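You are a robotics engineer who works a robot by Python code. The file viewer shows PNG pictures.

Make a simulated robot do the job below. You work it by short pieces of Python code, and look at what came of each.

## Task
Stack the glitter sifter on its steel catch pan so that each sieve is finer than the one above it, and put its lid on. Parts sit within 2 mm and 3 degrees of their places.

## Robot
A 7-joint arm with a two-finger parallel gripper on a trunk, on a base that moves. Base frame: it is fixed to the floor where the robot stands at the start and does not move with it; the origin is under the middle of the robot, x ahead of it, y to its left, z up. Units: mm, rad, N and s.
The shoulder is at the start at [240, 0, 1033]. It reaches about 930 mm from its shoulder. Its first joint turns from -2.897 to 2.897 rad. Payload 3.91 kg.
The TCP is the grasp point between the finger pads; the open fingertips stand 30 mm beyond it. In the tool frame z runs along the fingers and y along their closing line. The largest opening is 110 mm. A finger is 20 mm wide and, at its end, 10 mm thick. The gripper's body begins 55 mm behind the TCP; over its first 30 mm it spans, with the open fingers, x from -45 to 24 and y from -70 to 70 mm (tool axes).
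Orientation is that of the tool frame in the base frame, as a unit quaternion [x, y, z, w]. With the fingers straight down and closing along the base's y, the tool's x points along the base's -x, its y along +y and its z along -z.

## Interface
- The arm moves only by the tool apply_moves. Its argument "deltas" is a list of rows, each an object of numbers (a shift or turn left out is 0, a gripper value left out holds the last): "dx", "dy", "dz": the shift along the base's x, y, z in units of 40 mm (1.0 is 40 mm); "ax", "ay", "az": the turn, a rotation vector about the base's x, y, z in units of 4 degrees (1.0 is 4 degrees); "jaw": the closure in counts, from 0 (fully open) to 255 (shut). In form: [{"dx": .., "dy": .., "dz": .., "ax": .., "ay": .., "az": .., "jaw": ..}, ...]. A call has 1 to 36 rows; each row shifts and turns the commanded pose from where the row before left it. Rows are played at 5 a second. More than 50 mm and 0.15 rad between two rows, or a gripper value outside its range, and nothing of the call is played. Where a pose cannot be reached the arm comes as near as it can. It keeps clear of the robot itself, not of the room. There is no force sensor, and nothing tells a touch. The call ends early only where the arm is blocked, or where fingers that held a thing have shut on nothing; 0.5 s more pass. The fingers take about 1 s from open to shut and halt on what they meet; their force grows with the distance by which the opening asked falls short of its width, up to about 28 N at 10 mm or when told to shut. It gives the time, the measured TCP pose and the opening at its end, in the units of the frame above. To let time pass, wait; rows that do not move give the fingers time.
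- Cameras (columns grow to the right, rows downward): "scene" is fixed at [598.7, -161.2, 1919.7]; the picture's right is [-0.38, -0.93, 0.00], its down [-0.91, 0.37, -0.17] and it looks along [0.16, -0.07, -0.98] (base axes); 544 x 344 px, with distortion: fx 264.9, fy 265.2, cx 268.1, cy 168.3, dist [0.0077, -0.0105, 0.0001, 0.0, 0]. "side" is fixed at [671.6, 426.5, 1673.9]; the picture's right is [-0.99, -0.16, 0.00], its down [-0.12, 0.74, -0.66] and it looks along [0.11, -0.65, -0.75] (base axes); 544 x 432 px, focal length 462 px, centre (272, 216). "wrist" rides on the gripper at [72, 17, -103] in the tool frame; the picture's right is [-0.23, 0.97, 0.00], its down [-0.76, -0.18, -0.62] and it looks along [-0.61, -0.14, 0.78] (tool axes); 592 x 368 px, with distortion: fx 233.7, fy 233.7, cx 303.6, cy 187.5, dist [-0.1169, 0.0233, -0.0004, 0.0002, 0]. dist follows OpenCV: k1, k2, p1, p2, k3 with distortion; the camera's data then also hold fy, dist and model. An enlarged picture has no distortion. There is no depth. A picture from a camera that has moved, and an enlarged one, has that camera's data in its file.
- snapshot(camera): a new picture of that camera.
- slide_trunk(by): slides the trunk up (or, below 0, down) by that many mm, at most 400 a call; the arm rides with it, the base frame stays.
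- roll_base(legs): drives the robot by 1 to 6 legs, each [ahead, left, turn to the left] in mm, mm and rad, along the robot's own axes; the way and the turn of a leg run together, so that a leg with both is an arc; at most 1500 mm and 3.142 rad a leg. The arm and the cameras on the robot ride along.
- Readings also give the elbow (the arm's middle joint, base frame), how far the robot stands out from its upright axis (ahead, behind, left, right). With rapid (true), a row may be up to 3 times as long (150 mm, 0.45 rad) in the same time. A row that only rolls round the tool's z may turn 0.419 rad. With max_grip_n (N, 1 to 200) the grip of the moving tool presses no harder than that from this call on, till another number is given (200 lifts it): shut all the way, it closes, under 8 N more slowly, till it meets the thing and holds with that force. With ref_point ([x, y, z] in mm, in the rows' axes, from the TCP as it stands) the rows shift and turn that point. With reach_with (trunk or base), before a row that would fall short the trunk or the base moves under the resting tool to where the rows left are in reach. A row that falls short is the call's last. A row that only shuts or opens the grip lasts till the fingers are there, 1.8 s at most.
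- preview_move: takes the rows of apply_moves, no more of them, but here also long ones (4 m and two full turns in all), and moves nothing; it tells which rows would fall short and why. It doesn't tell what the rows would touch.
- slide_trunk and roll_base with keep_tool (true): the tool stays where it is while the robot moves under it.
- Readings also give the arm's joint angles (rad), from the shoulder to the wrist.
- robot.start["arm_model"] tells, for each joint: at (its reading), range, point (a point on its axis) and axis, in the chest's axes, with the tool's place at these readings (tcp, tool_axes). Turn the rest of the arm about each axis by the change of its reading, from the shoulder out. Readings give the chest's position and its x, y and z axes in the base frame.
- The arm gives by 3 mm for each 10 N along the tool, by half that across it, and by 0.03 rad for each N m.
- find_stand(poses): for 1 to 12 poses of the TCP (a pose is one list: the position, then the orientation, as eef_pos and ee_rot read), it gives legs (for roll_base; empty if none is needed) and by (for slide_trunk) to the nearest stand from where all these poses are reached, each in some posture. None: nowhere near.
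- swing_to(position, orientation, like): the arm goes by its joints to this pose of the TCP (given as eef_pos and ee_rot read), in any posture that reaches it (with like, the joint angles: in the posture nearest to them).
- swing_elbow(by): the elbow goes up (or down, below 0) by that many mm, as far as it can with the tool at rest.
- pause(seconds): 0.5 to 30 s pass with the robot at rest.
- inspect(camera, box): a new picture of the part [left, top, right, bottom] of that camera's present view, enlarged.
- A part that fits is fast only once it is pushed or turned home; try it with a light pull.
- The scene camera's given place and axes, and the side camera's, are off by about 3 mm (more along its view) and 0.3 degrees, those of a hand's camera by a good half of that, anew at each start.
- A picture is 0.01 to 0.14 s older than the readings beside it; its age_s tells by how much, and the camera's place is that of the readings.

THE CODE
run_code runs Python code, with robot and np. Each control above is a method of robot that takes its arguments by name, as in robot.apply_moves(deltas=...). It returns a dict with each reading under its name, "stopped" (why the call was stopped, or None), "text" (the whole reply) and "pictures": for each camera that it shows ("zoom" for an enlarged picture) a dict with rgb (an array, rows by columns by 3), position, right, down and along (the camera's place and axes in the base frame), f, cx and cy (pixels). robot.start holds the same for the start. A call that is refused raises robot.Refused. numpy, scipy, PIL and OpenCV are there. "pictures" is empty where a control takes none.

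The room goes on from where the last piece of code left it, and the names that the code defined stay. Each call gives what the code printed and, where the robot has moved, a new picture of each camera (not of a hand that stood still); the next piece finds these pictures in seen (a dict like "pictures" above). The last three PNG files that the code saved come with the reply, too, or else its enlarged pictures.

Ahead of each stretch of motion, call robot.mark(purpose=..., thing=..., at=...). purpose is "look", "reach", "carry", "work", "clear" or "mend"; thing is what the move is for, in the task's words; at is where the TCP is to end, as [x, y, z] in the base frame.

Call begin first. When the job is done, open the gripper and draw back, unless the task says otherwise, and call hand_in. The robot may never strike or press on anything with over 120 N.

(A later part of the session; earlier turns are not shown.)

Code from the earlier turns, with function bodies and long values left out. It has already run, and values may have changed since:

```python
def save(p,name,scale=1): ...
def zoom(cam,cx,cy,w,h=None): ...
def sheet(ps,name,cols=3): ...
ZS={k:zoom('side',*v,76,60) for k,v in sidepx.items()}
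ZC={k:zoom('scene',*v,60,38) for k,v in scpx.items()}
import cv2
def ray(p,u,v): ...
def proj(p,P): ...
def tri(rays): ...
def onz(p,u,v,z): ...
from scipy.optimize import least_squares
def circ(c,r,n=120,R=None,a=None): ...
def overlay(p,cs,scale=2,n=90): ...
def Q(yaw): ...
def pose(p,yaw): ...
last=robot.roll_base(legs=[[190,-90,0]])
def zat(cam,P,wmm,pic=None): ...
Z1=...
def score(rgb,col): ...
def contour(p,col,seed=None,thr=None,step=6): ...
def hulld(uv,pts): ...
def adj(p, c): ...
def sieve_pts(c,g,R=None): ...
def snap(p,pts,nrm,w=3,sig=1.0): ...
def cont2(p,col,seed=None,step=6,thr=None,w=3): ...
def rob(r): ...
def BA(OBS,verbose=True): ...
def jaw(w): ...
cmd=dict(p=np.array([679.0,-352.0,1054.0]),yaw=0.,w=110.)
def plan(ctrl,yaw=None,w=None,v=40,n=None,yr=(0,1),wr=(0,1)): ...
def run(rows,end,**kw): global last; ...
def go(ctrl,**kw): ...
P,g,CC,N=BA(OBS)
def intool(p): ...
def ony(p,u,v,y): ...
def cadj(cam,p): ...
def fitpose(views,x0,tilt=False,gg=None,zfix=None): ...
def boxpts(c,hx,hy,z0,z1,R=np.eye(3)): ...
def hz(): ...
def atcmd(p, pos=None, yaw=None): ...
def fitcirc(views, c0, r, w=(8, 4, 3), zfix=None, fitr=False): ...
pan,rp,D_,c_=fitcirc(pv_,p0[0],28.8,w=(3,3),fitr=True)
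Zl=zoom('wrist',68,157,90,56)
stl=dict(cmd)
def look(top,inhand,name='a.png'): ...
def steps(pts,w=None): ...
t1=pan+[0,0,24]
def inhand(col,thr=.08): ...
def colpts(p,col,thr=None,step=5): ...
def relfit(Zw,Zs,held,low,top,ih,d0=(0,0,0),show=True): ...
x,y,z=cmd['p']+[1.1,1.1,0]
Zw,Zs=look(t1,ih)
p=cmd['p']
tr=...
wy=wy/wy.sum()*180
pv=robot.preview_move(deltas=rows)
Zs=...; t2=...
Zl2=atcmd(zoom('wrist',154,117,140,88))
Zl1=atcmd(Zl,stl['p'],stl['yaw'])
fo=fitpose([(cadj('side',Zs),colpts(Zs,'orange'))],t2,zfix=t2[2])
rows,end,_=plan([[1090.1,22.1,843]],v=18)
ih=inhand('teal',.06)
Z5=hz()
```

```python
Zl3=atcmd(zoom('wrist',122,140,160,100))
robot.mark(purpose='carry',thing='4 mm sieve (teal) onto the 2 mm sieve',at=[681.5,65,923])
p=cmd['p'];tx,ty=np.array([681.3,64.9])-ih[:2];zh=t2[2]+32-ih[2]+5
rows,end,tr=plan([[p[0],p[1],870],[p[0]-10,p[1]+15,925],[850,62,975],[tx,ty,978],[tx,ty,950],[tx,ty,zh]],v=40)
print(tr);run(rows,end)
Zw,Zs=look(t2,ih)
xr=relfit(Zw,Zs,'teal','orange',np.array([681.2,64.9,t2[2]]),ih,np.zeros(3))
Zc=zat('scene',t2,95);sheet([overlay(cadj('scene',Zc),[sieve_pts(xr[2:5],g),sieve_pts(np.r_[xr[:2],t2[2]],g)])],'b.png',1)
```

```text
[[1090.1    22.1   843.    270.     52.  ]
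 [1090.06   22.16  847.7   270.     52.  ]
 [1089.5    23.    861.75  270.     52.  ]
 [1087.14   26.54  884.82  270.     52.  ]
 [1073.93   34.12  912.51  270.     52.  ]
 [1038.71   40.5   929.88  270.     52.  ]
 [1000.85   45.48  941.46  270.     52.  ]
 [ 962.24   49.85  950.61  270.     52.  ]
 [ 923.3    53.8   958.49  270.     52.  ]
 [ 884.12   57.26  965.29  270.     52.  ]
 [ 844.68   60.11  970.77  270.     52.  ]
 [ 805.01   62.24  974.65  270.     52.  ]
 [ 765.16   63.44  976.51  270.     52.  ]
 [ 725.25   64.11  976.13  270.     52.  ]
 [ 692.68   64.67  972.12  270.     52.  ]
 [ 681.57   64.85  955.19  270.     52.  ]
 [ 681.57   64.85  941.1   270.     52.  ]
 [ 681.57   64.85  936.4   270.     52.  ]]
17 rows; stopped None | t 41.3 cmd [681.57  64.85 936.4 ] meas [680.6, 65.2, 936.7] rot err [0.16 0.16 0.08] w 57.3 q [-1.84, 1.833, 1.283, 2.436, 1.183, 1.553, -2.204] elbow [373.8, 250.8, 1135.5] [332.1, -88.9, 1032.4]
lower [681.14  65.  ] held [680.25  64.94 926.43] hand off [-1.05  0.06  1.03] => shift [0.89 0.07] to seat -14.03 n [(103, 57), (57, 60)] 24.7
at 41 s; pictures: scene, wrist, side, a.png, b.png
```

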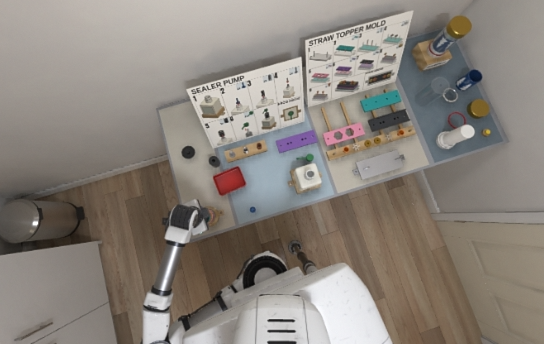

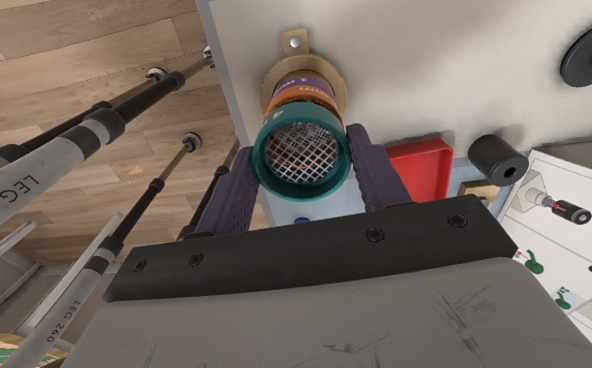

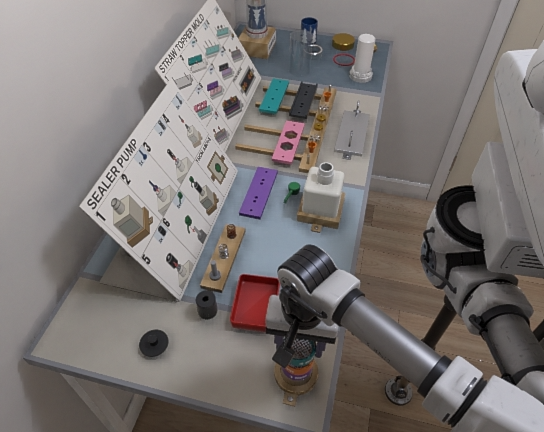

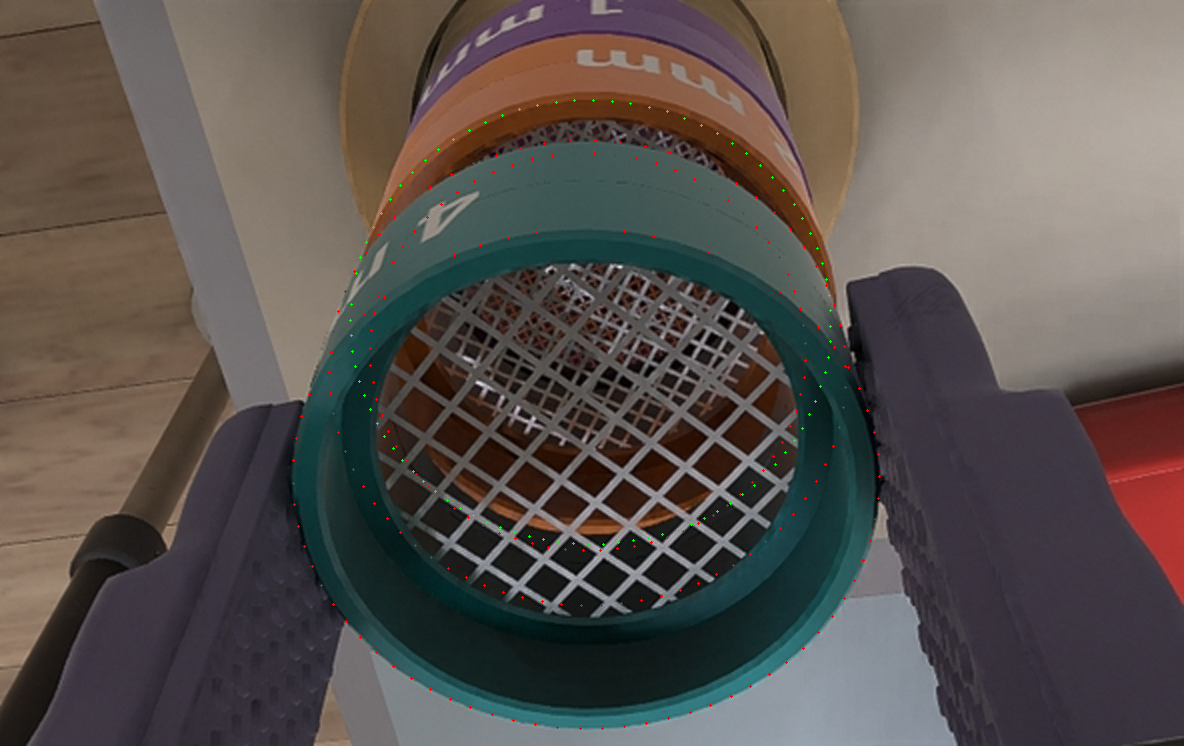

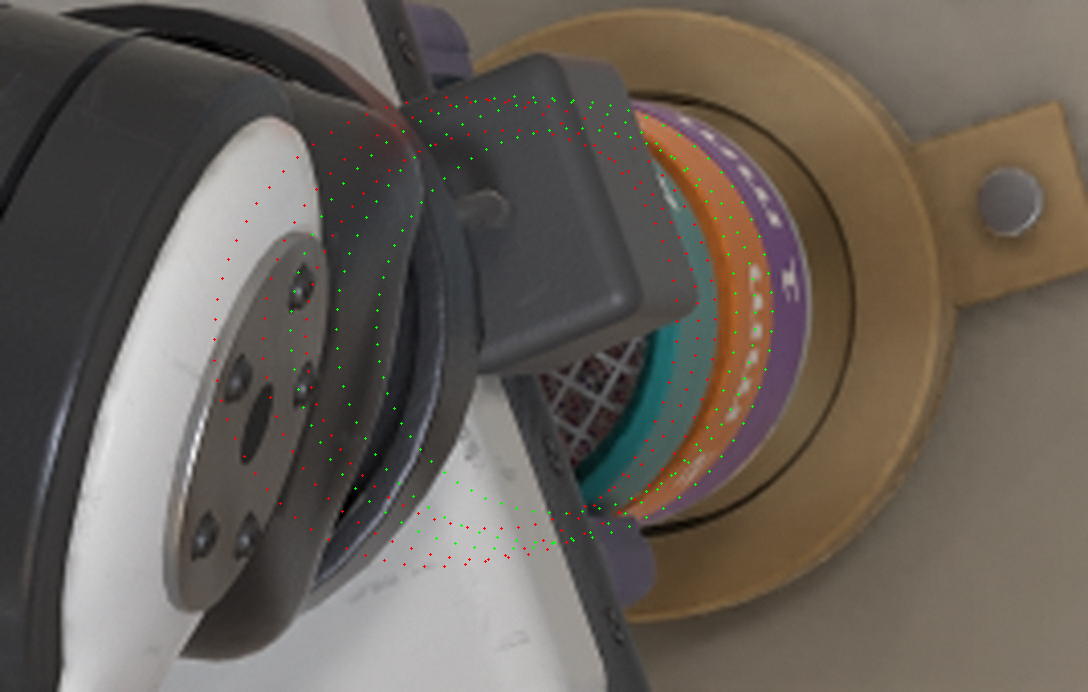

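```python
x,y,z=cmd['p']+[.9,-.2,0]
run(*steps([[x,y,z-2.5],[x,y,z-6.5],[x,y,z-10.5],[x,y,z-14],[x,y,z-17]]))
Zw,Zs=look(t2,ih)
xr=relfit(Zw,Zs,'teal','orange',np.array([681.2,64.9,t2[2]]),ih,np.array([-1,0,3.8]),show=False)
```

```text
5 rows; stopped None | t 42.8 cmd [682.47  64.65 919.4 ] meas [684.3, 65.8, 922.0] rot err [0.16 0.16 0.08] w 57.3 q [-1.827, 1.824, 1.326, 2.447, 1.223, 1.531, -2.215] elbow [377.2, 252.7, 1129.4] [331.7, -88.9, 1032.6]
lower [681.93  64.34] held [682.34  64.22 913.03] hand off [ 0.13 -0.57  4.51] => shift [-0.41  0.12] to seat -0.63 n [(93, 39), (48, 45)] 15.9
at 43 s; pictures: scene, wrist, side, a.png, b.png
```

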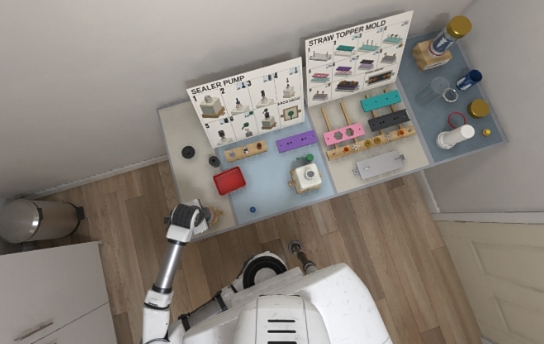

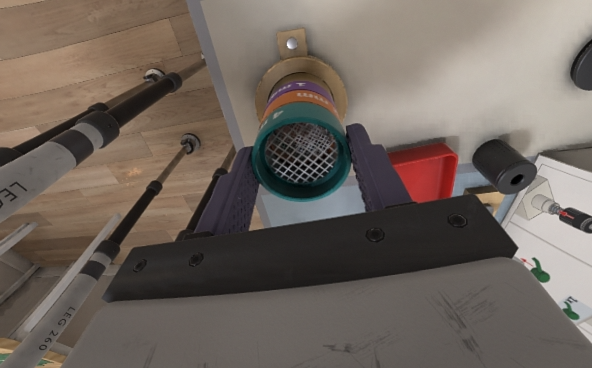

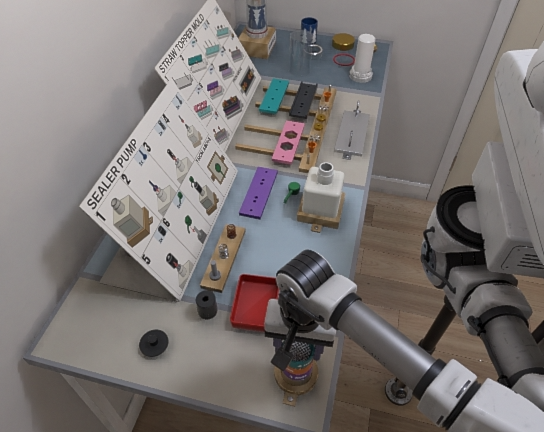

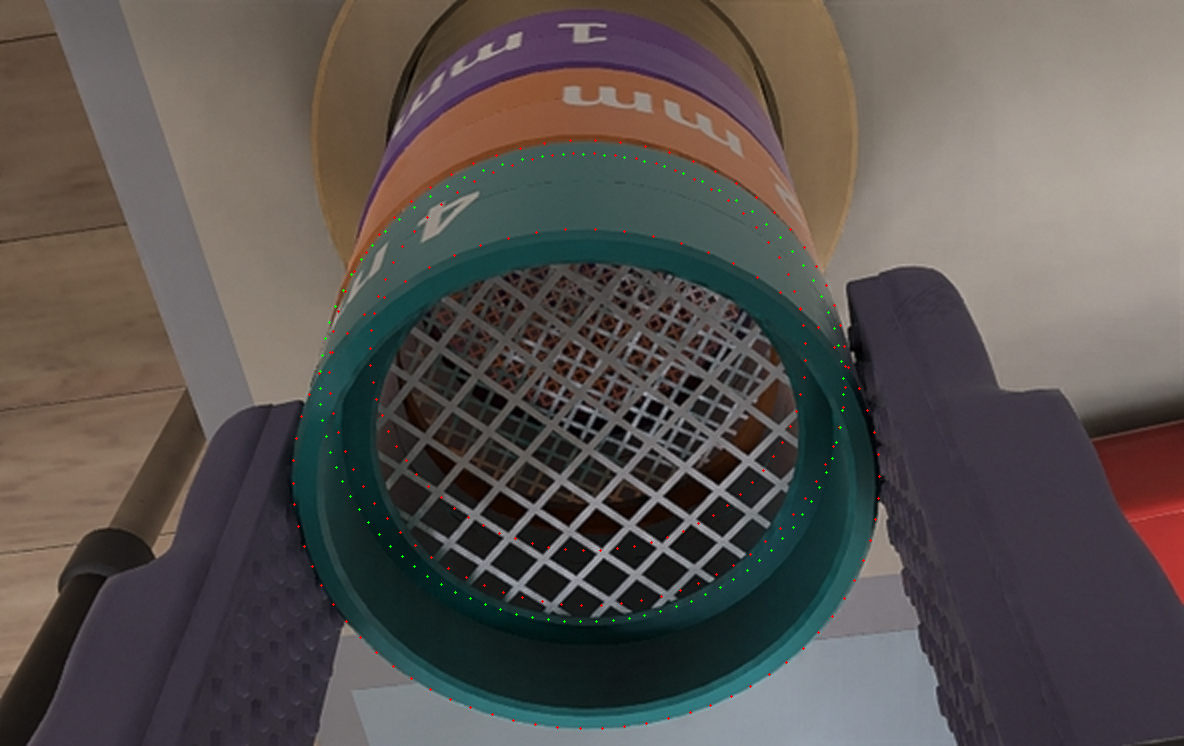

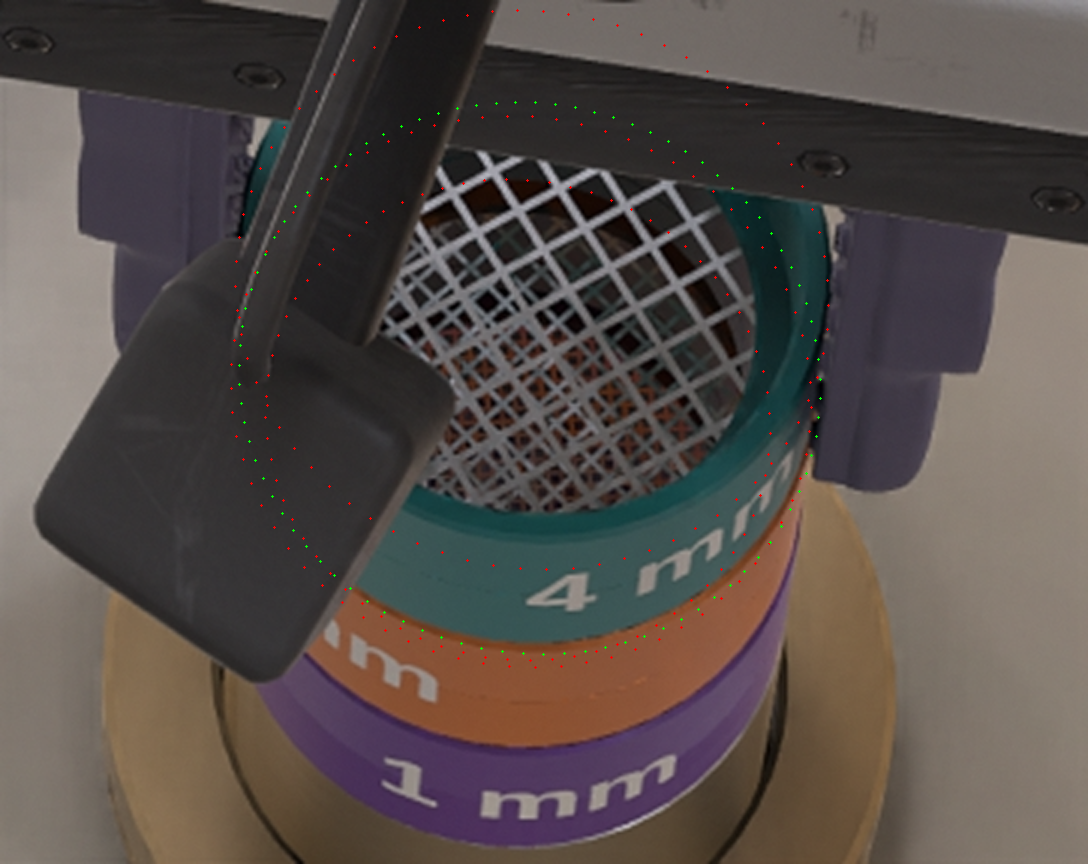

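```python
LV=[Zl1,Zl2,Zl3,cadj('side',ZS['lid']),cadj('scene',ZC['lid']),cadj('wrist',Z1['lid'])]
kt=tri([ray(Zl1,218,250),ray(Zl2,262,245),ray(LV[3],268,181),ray(LV[4],263,165),ray(LV[5],345,668-432)]);print('knob top',kt)
dc=tri([ray(LV[3],278,215),ray(LV[4],274,174),ray(Zl2,307,195)]);print('disc',dc)
kc=kt[0]
def lidm(c,hk=18,td=3,hp=8,rk=10):
    c=np.array(c);e=np.array([0,0,1.])
    return [circ(c,rk-1.7,40),np.vstack([circ(c-1.7*e,rk,40),circ(c-hk*e,rk,40)]),circ(c-hk*e,28.8,72),circ(c-(hk+td)*e,28.8,72),circ(c-(hk+td+hp)*e,25.3,72)]
sheet([overlay(v,lidm(kc),1) for v in LV],'a.png',3)
robot.snapshot(camera='side');
```

```text
knob top (array([969.7 ,  52.99, 828.9 ]), [np.float64(0.4488822225159782), np.float64(1.5349937393608226), np.float64(1.4469186658901676), np.float64(0.6652266117700097), np.float64(0.6166120645761481)])
disc (array([970.28,  53.99, 808.39]), [np.float64(1.9474840843099503), np.float64(1.0782627613168059), np.float64(2.890398473733326)])
at 43 s; pictures: a.png
```

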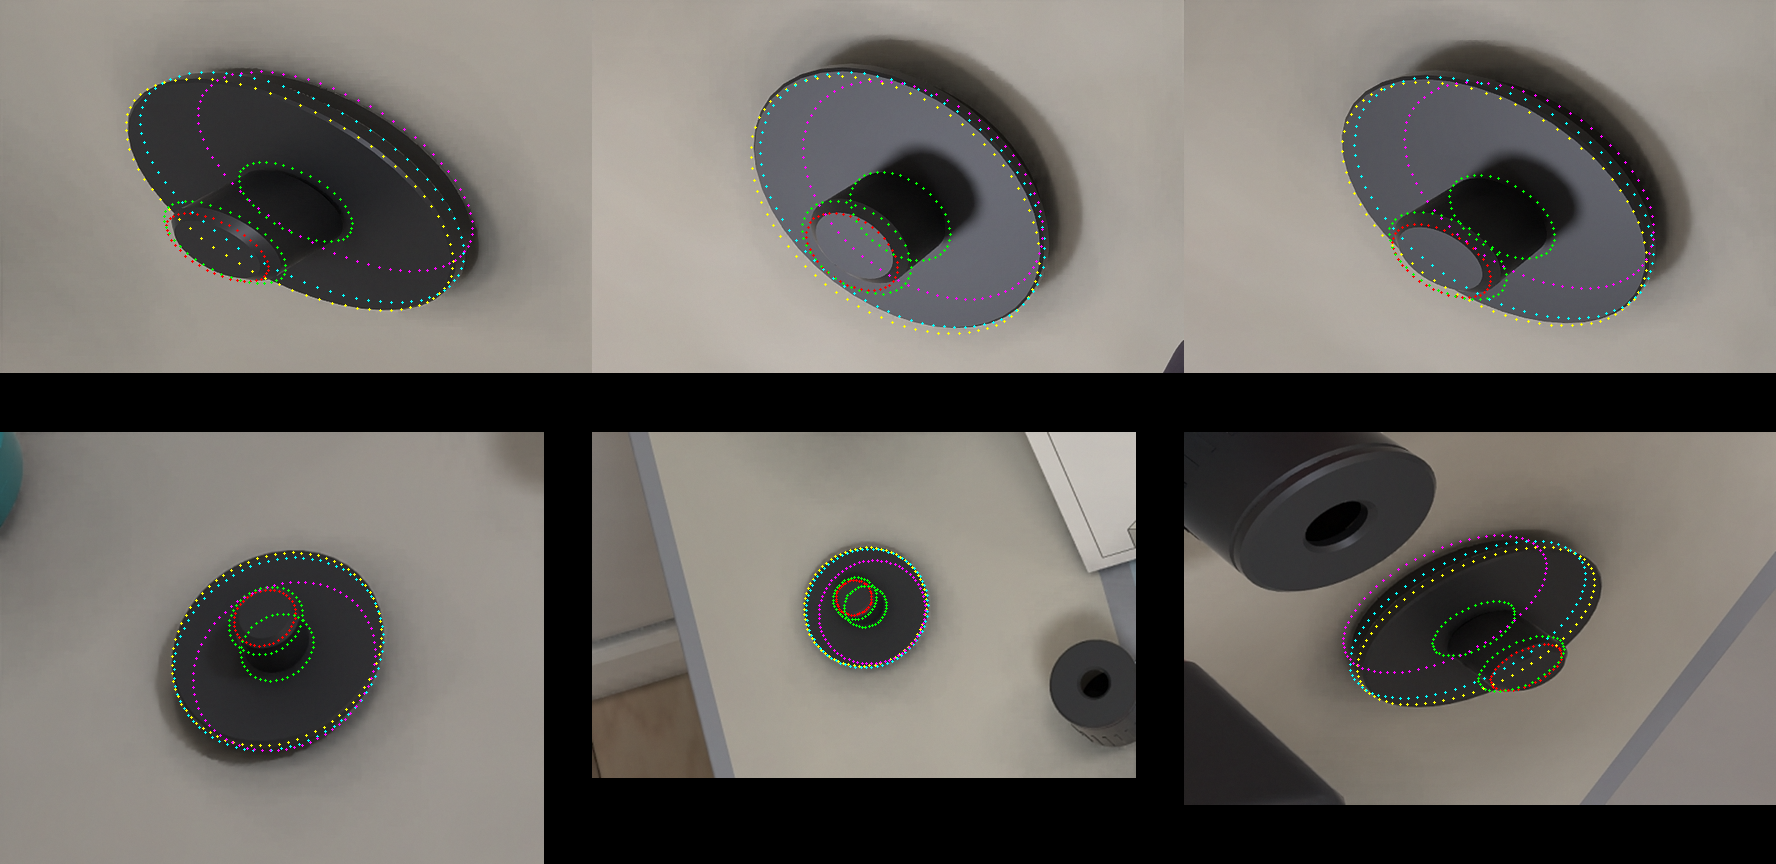

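```python
robot.mark(purpose='clear',thing='4 mm sieve (teal)',at=[682,65,923])
run([dict(dz=3.2/40,dx=-.5/40,dy=.2/40),dict(jaw=jaw(78))],dict(p=cmd['p']+[-.5,.2,3.2],w=78))
assert last['gripper_width']>70
p=cmd['p']
robot.mark(purpose='reach',thing='sifter lid',at=[970.5,54,844])
rows,end,tr=plan([[p[0],p[1],950],[p[0],p[1],985],[850,58,965],[970.3,54,925],[970.3,54,880],[970.3,54,845]],v=38,w=44,wr=(.3,.75))
print(tr);run(rows,end)
Z4=hz()
t3=pan+[0,0,72]
Zs=zat('side',t3-[0,0,25],105);Zc=zat('scene',t3-[0,0,25],105)
sheet([overlay(atcmd(Z4),lidm([970.3,54,829],rk=9))],'a.png',1)
sheet([overlay(cadj('side',Zs),[[*t3,rp]],1),overlay(cadj('scene',Zc),[[*t3,rp]],1)],'b.png',2)
```

```text
2 rows; stopped None | t 43.6 cmd [681.97  64.85 922.6 ] meas [684.1, 64.0, 922.8] rot err [0.24 0.08 0.08] w 78.8 q [-1.829, 1.826, 1.325, 2.45, 1.222, 1.529, -2.217] elbow [376.7, 250.2, 1129.8] [332.1, -88.9, 1032.3]
[[681.97  64.85 922.6  270.    78.  ]
 [681.97  64.85 927.52 270.    78.  ]
 [681.97  64.85 942.3  270.    78.  ]
 [681.97  64.85 966.92 270.    78.  ]
 [711.31  63.66 978.58 270.    78.  ]
 [748.16  62.15 976.9  270.    78.  ]
 [784.81  60.67 972.59 270.    72.95]
 [821.27  59.23 966.88 270.    66.24]
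 [857.45  57.86 959.57 270.    59.54]
 [893.17  56.58 950.31 270.    52.83]
 [928.11  55.4  938.43 270.    46.12]
 [960.21  54.34 920.51 270.    44.  ]
 [970.3   54.   889.32 270.    44.  ]
 [970.3   54.   864.7  270.    44.  ]
 [970.3   54.   849.92 270.    44.  ]
 [970.3   54.   845.   270.    44.  ]]
15 rows; stopped None | t 47.1 cmd [970.3  54.  845. ] meas [970.5, 53.4, 845.2] rot err [0.16 0.16 0.08] w 43.8 q [-1.037, 1.745, 1.702, 1.571, 1.393, 1.445, -2.082] elbow [641.1, 198.4, 1091.2] [332.1, -88.8, 1032.5]
at 47 s; pictures: scene, wrist, side, a.png, b.png
```

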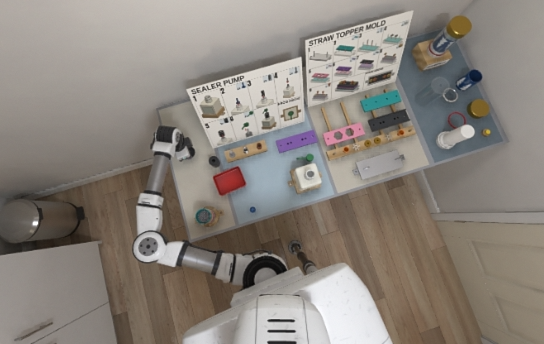

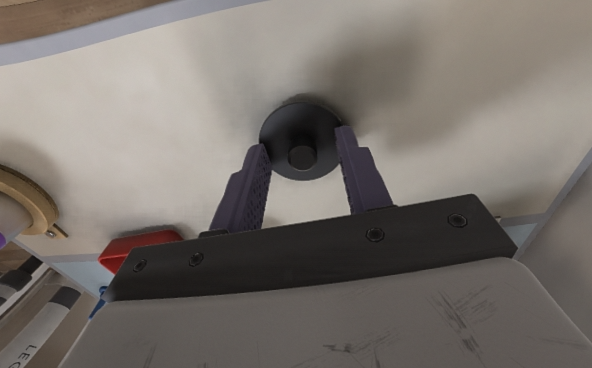

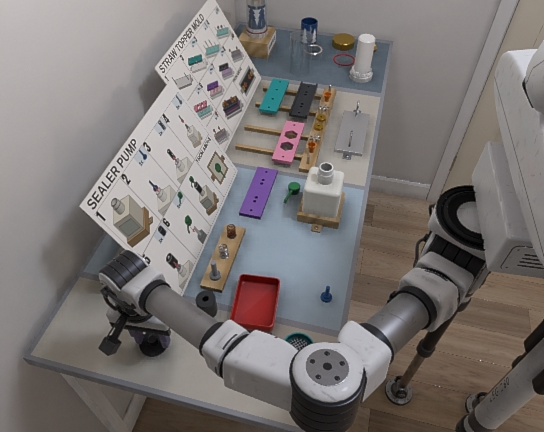

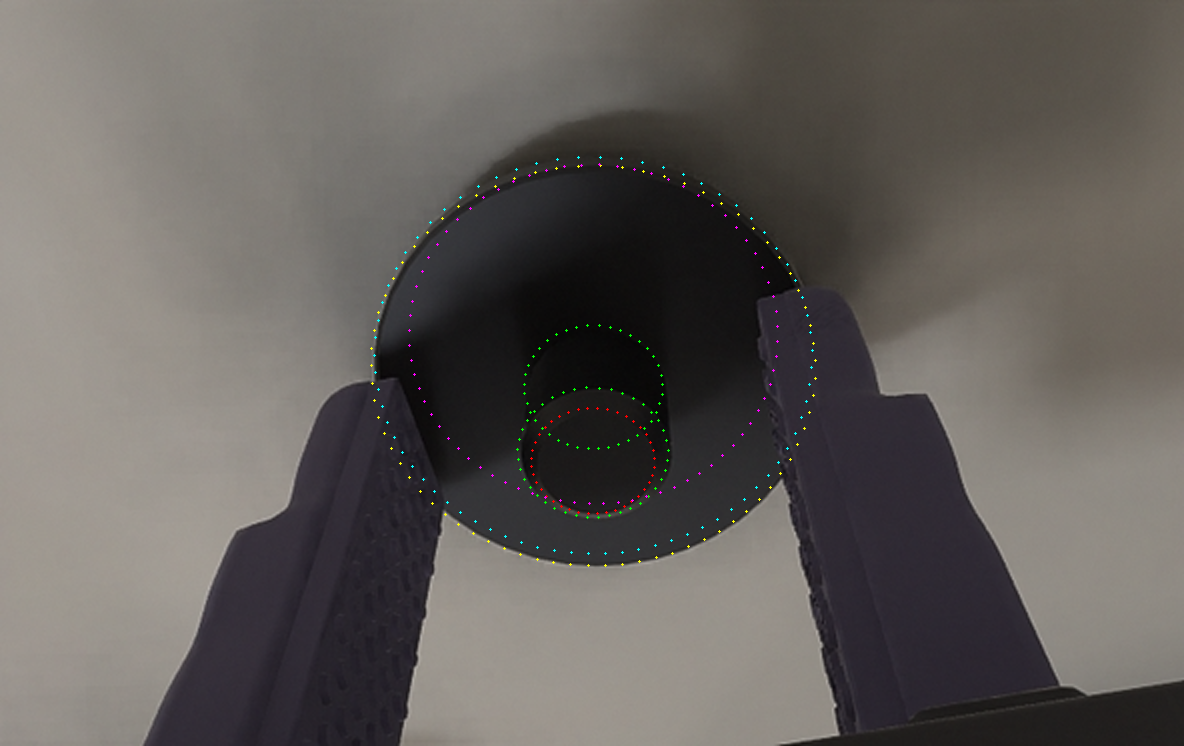

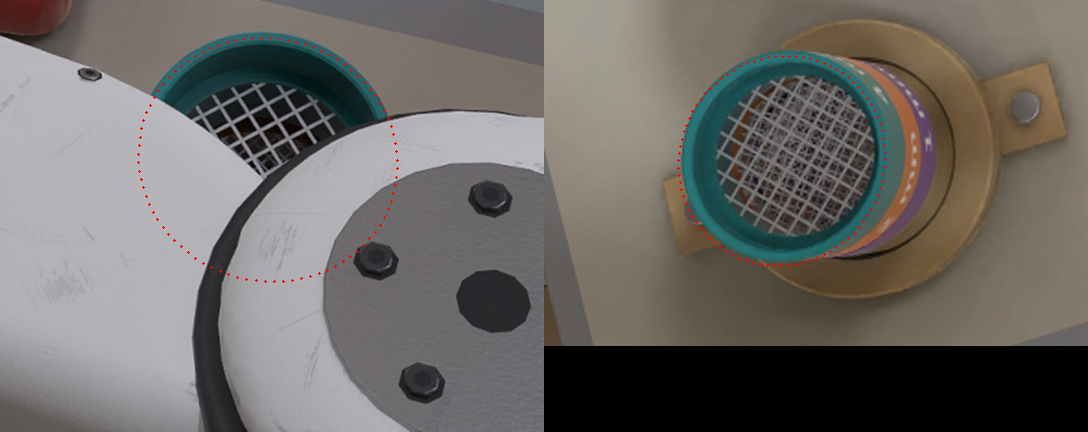

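```python
ct=colpts(Zc,'teal',step=3);cs_=colpts(Zs,'teal');cs_=cs_[np.abs(hulld(proj(cadj('side',Zs),sieve_pts(t3+[1,-1.3,0],g)),cs_))<4]
ct=ct[np.abs(hulld(proj(cadj('scene',Zc),sieve_pts(t3+[1,-1.3,0],g)),ct))<4]
ft=fitpose([(cadj('scene',Zc),ct),(cadj('side',Zs),cs_)],t3);print('teal',ft,ft[0]-t3)
run([dict(dz=-1.5/40,jaw=jaw(34)),dict(jaw=jaw(12.5))],dict(w=12.5,p=cmd['p']+[0,0,-1.5]))
Z5=hz();il=np.array([-.2,0,-14.5])
sheet([overlay(atcmd(Z5),lidm(cmd['p']+il,rk=9))],'c.png',1)
assert 15.5<last['gripper_width']<19
robot.mark(purpose='carry',thing='sifter lid onto the 4 mm sieve',at=[682,64.5,948])
p=cmd['p'];tx,ty=ft[0][:2]-il[:2];zh=t3[2]+29-il[2]+6
rows,end,tr=plan([[p[0],p[1],870],[p[0],p[1],935],[800,60,992],[tx,ty,998],[tx,ty,976],[tx,ty,zh]],v=38)
print(tr);run(rows,end)
def looklid():
    Zw=robot.inspect(camera='wrist',box=[215,78,390,188])['pictures']['zoom'];Zs=zat('side',t3+[0,8,0],90);Zc=zat('scene',t3,95)
    M=lidm(cmd['p']+il,rk=9)[:4]
    sheet([overlay(atcmd(Zw),M+[sieve_pts(ft[0],g)[:144]])],'a.png',1)
    sheet([overlay(cadj('side',Zs),M+[sieve_pts(ft[0],g)[:144]]),overlay(cadj('scene',Zc),M+[sieve_pts(ft[0],g)[:144]])],'b.png',2)
    return Zw,Zs,Zc
Zw,Zs,Zc=looklid()
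```

```text
teal (array([682.29,  63.35, 912.66]), array([0., 0.]), np.float64(25.5)) [ 0.77 -1.21  0.26]
2 rows; stopped None | t 49.0 cmd [970.3  54.  843.5] meas [971.0, 53.2, 843.6] rot err [0.16 0.16 0.08] w 17.0 q [-1.037, 1.744, 1.703, 1.571, 1.395, 1.442, -2.082] elbow [643.3, 200.2, 1087.3] [332.1, -88.9, 1032.5]
[[970.3   54.   843.5  270.    12.5 ]
 [970.3   54.   848.28 270.    12.5 ]
 [970.3   54.   862.62 270.    12.5 ]
 [970.3   54.   886.51 270.    12.5 ]
 [964.78  54.19 918.79 270.    12.5 ]
 [937.35  55.16 941.39 270.    12.5 ]
 [904.86  56.31 956.41 270.    12.5 ]
 [871.01  57.5  968.12 270.    12.5 ]
 [836.65  58.67 978.25 270.    12.5 ]
 [801.83  59.82 986.65 270.    12.5 ]
 [766.52  60.93 992.69 270.    12.5 ]
 [730.81  61.97 995.44 270.    12.5 ]
 [697.42  62.92 994.53 270.    12.5 ]
 [682.49  63.35 981.02 270.    12.5 ]
 [682.49  63.35 966.68 270.    12.5 ]
 [682.49  63.35 961.9  270.    12.5 ]]
15 rows; stopped None | t 52.4 cmd [682.49  63.35 961.9 ] meas [682.9, 61.5, 961.6] rot err [0.16 0.16 0.08] w 17.0 q [-1.836, 1.859, 1.211, 2.412, 1.114, 1.588, -2.203] elbow [374.2, 248.5, 1145.7] [332.1, -88.8, 1032.6]
at 52 s; pictures: scene, wrist, side, c.png, a.png
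```

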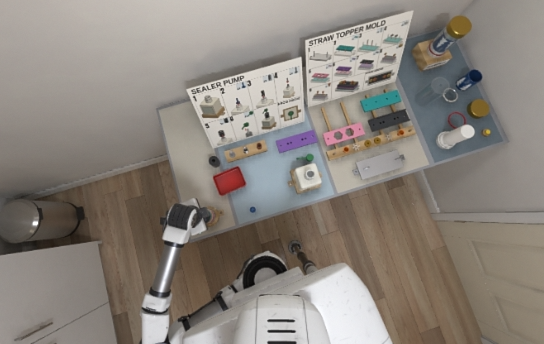

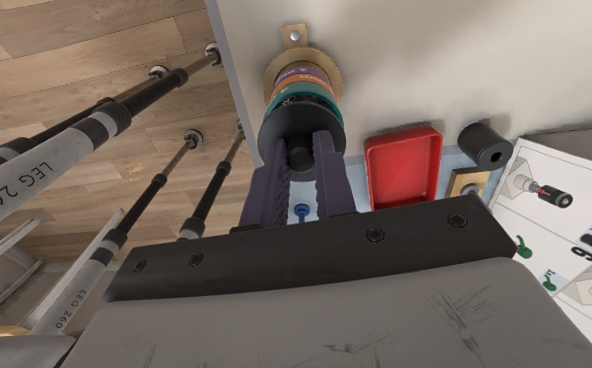

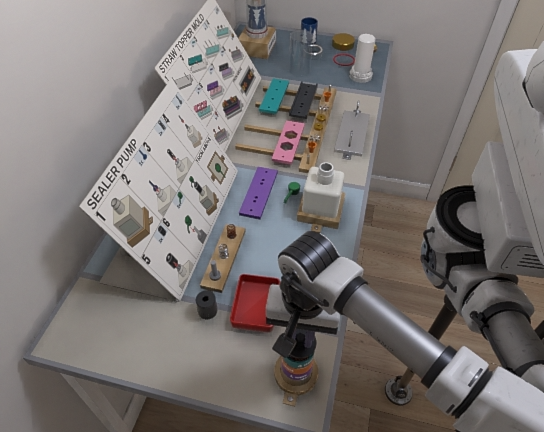

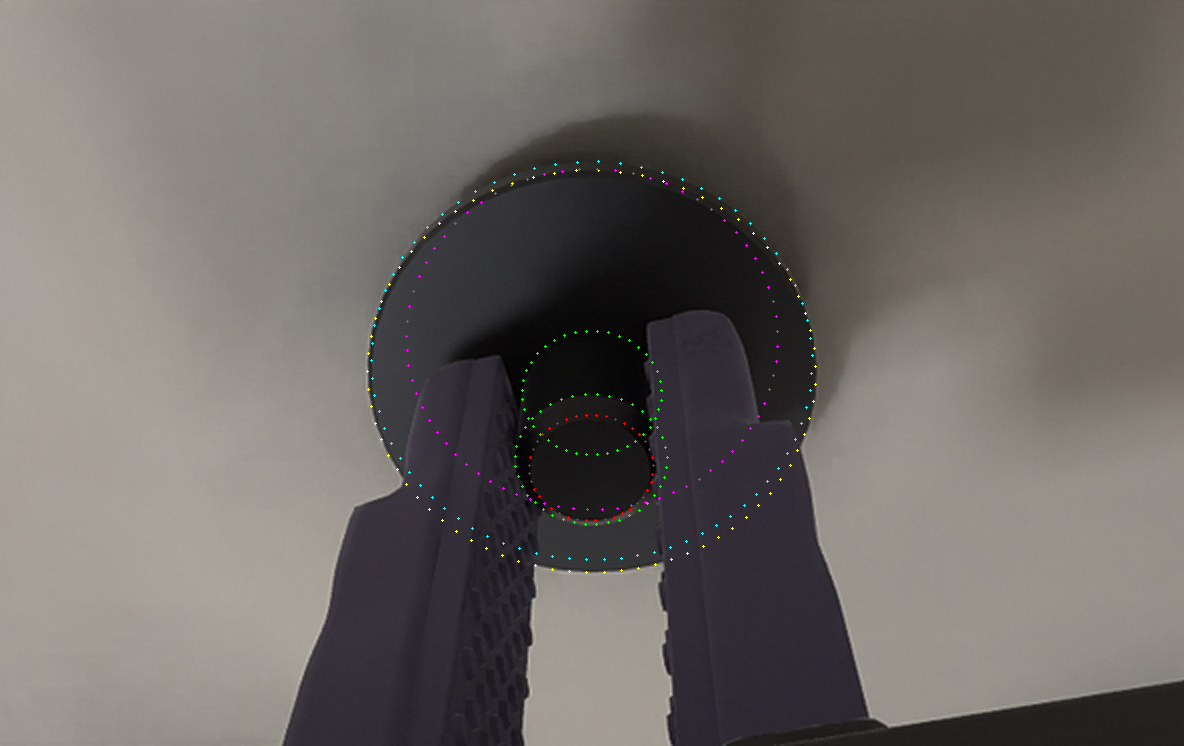

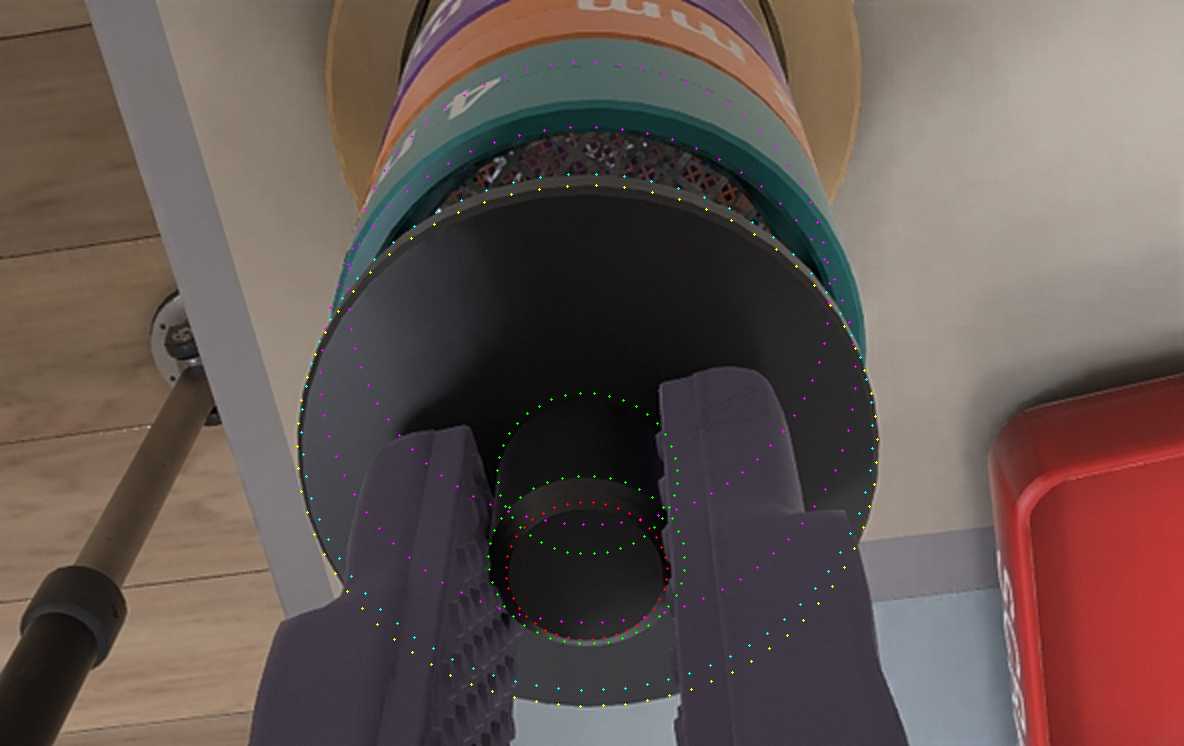

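```python
def lidfit(Zw,Zs,Zc,d0,tl):
    V=[(atcmd(Zw),1),(cadj('side',Zs),0),(cadj('scene',Zc),0)]
    TP=[colpts(v[0],'teal',step=4) for v in V]
    def parts(x,v):
        c=cmd['p']+il+(1-v[1])*x[:3]
        return proj(v[0],np.vstack(lidm(c,rk=9)[2:4])),proj(v[0],sieve_pts(np.r_[x[3:5],tl[2]]-v[1]*x[:3],g)[:144])
    x=np.r_[d0,tl[:2]]
    for gate in (6,3,2.5):
        D=[]
        for v,tp in zip(V,TP):
            h,l=parts(x,v)
            D.append((tp[(np.abs(hulld(h,tp))<gate)&(hulld(l,tp)<-3)],tp[(np.abs(hulld(l,tp))<gate)&(hulld(h,tp)>3)]))
        def f(x):
            o=[]
            for v,(a,b) in zip(V,D):
                h,l=parts(x,v);o+=[rob(hulld(h,a))*.5,rob(hulld(l,b))]
            return np.concatenate(o+[(x[3:5]-tl[:2])/.5,(x[:3]-d0)/[3,3,1]])
        s=least_squares(f,x);x=s.x
    c=cmd['p']+il+x[:3]
    print('teal',x[3:5],'lid',c,'hand off',x[:3],'shift',x[3:5]-c[:2],'to seat',round(tl[2]+21-c[2],2),[(len(a),len(b)) for a,b in D])
    sheet([overlay(v[0],[*parts(x,v),a,b],2).crop((150,0,1000,760)) for v,(a,b) in zip(V,D)][:2],'a.png',2)
    sheet([overlay(v[0],[*parts(x,v),a,b],2) for v,(a,b) in zip(V,D)][2:],'b.png',1)
    return x
xl=lidfit(Zw,Zs,Zc,np.array([0,-2.6,0]),ft[0])
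```

```text
teal [682.07  63.32] lid [680.67  61.5  948.03] hand off [-1.62 -1.85  0.63] shift [1.39 1.82] to seat -14.37 [(28, 26), (10, 34), (31, 0)]
at 52 s; pictures: a.png, b.png
```

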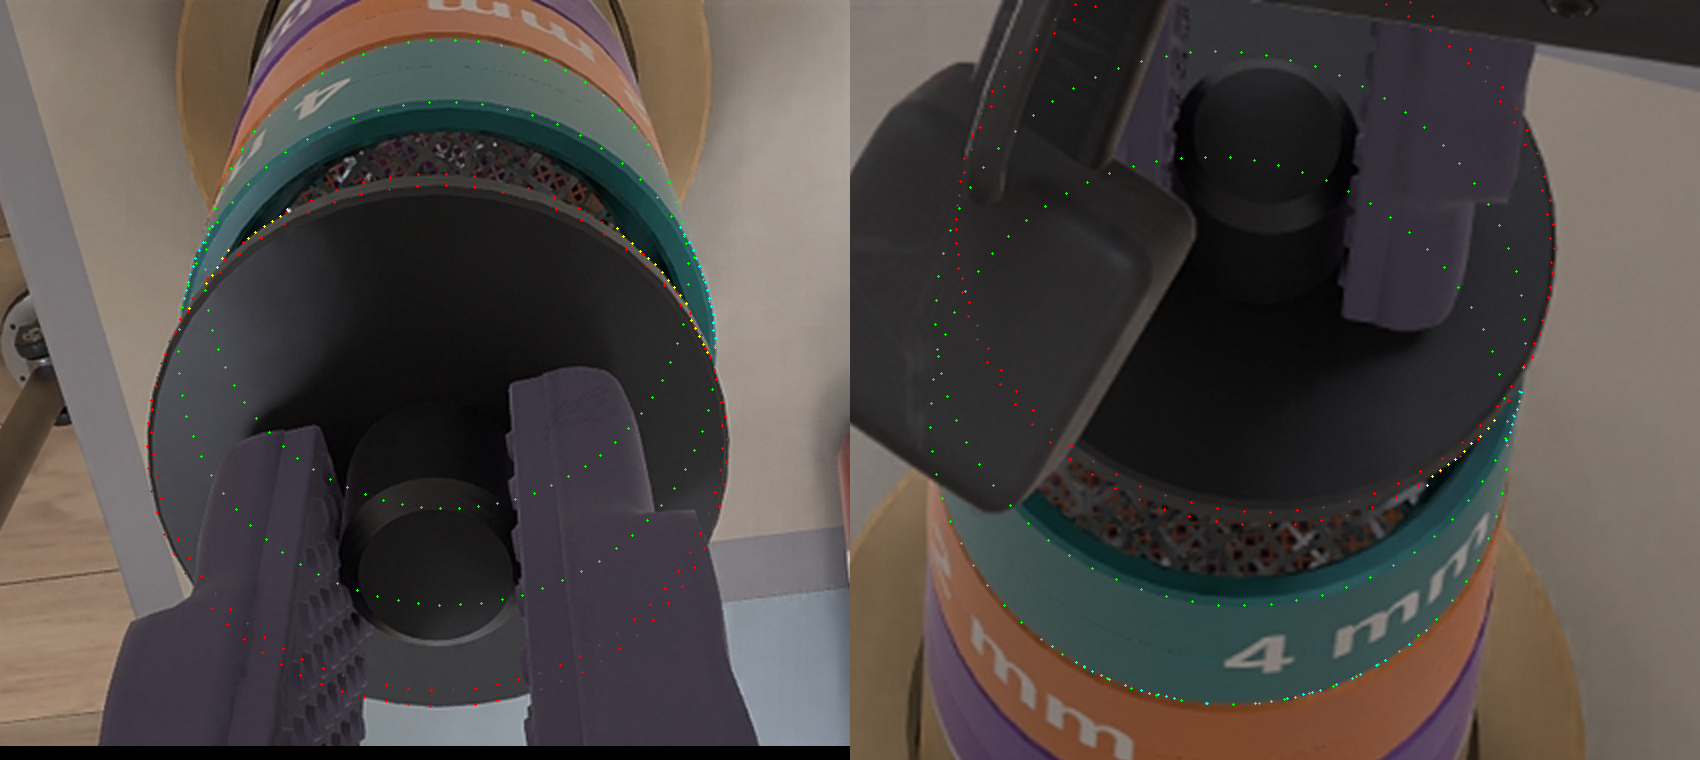

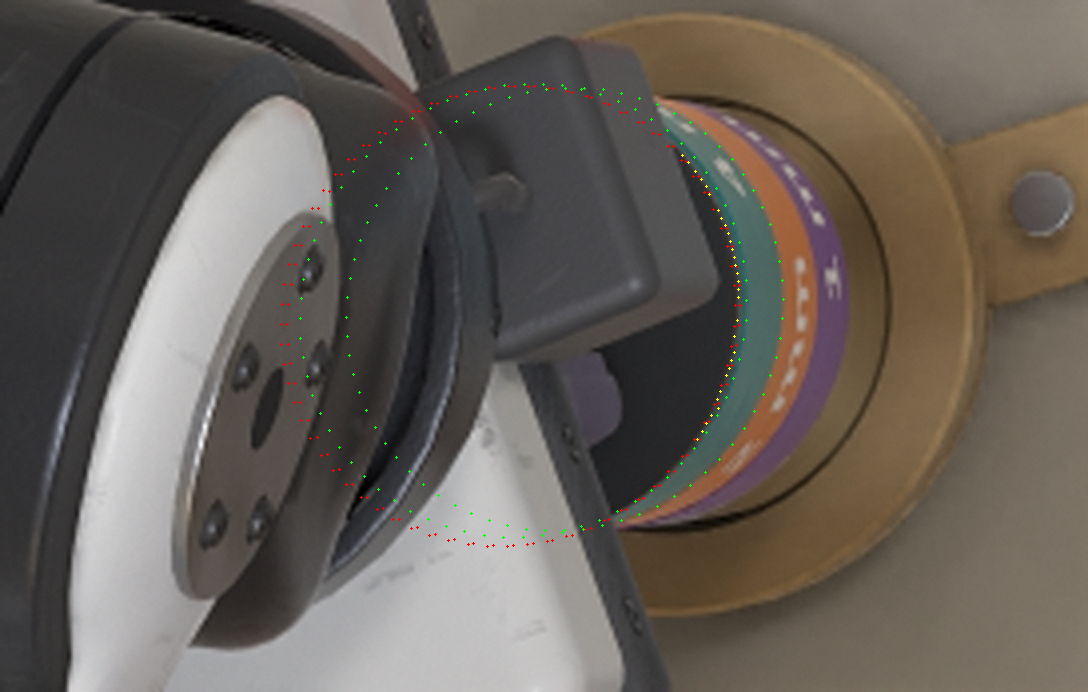

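```python
x,y,z=cmd['p']+[1.05,2.0,0]
run(*steps([[x,y,z-2.5],[x,y,z-6.5],[x-.1,y+.2,z-10.5],[x-.5,y+.8,z-14],[x-.5,y+.8,z-17.8]]))
Zw,Zs,Zc=looklid()
xl=lidfit(Zw,Zs,Zc,np.array([-1.3,-1.8,4]),np.array([681.8,63.9,912.66]))
```

```text
5 rows; stopped None | t 53.5 cmd [683.04  66.15 944.1 ] meas [684.6, 65.9, 947.8] rot err [0.16 0.16 0.08] w 17.0 q [-1.833, 1.845, 1.257, 2.417, 1.155, 1.567, -2.199] elbow [373.1, 249.2, 1140.0] [331.6, -89.0, 1032.9]
teal [682.46  64.24] lid [683.07  64.76 934.43] hand off [ 0.23 -1.39  4.83] shift [-0.61 -0.52] to seat -0.77 [(15, 0), (59, 34), (54, 1)]
at 54 s; pictures: scene, wrist, side, a.png, b.png
```

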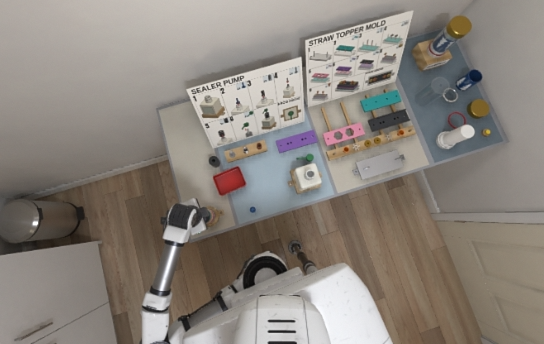

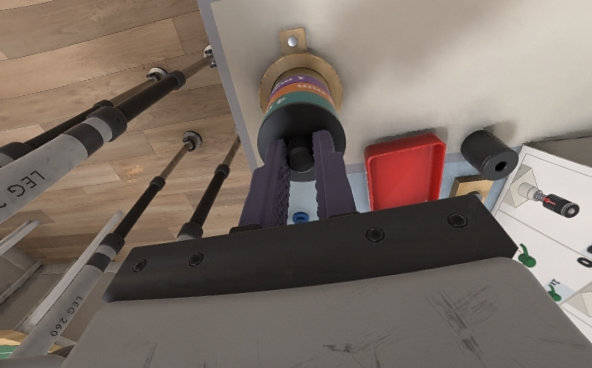

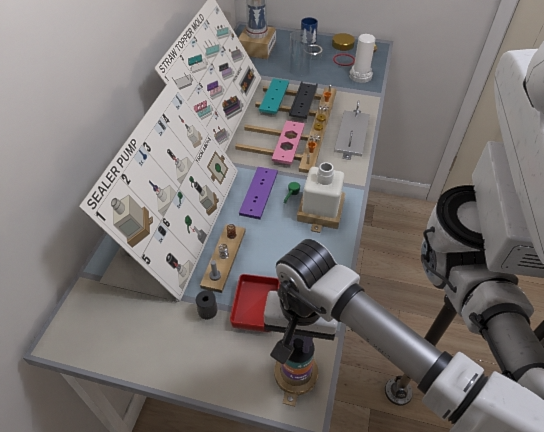

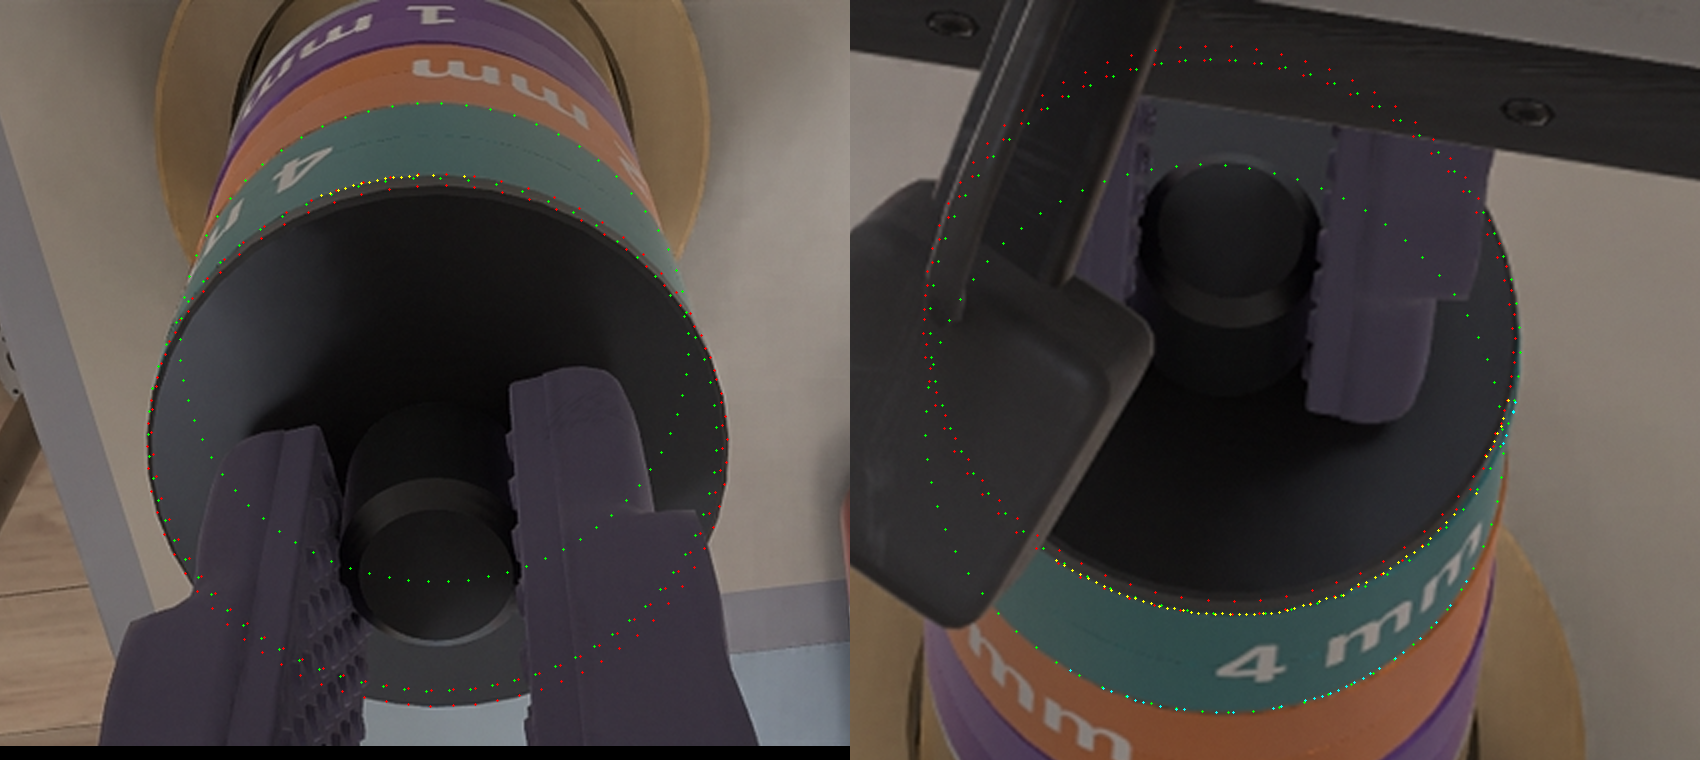

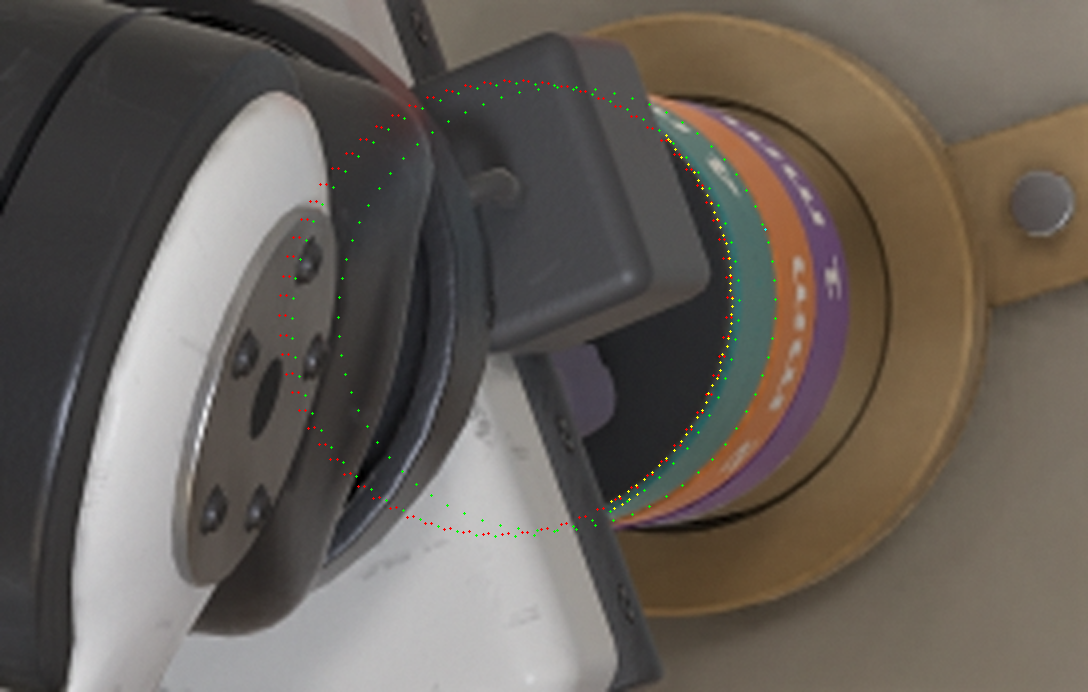

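```python
robot.mark(purpose='work',thing='press the lid and sieves home',at=[683,65,947])
Zs0=Zs;x,y,z=cmd['p']
run(*steps([[x-.3,y,z-2],[x-.6,y,z-4]]))
Zw,Zs,Zc=looklid()
xl=lidfit(Zw,Zs,Zc,np.array([.6,-1.4,8.8]),np.array([682.4,64.2,912.66]))
def shift(a,b,box):
    f=lambda p:cv2.cvtColor(np.asarray(p['rgb']).astype(np.uint8),cv2.COLOR_RGB2GRAY)[box[1]:box[3],box[0]:box[2]].astype(np.float32)
    _,M=cv2.findTransformECC(f(a),f(b),np.eye(2,3,dtype=np.float32),cv2.MOTION_TRANSLATION);return M[:,2]/5.0
print('knob',shift(Zs0,Zs,(228,70,300,175)),'teal label',shift(Zs0,Zs,(250,318,305,348)),'finger',shift(Zs0,Zs,(312,130,392,220)))
```

```text
2 rows; stopped None | t 54.2 cmd [682.44  66.15 940.1 ] meas [685.0, 64.9, 945.6] rot err [ 0.16 -0.    0.16] w 17.2 q [-1.833, 1.843, 1.262, 2.421, 1.162, 1.562, -2.201] elbow [373.1, 249.2, 1140.0] [330.3, -88.3, 1032.6]
teal [682.63  64.19] lid [683.26  64.72 934.47] hand off [ 1.02 -1.43  8.87] shift [-0.63 -0.53] to seat -0.81 [(0, 0), (61, 37), (48, 1)]
knob [-0.17 -0.1 ] teal label [-0.11 -0.09] finger [-0.13  0.92]
at 54 s; pictures: scene, wrist, side, a.png, b.png
```

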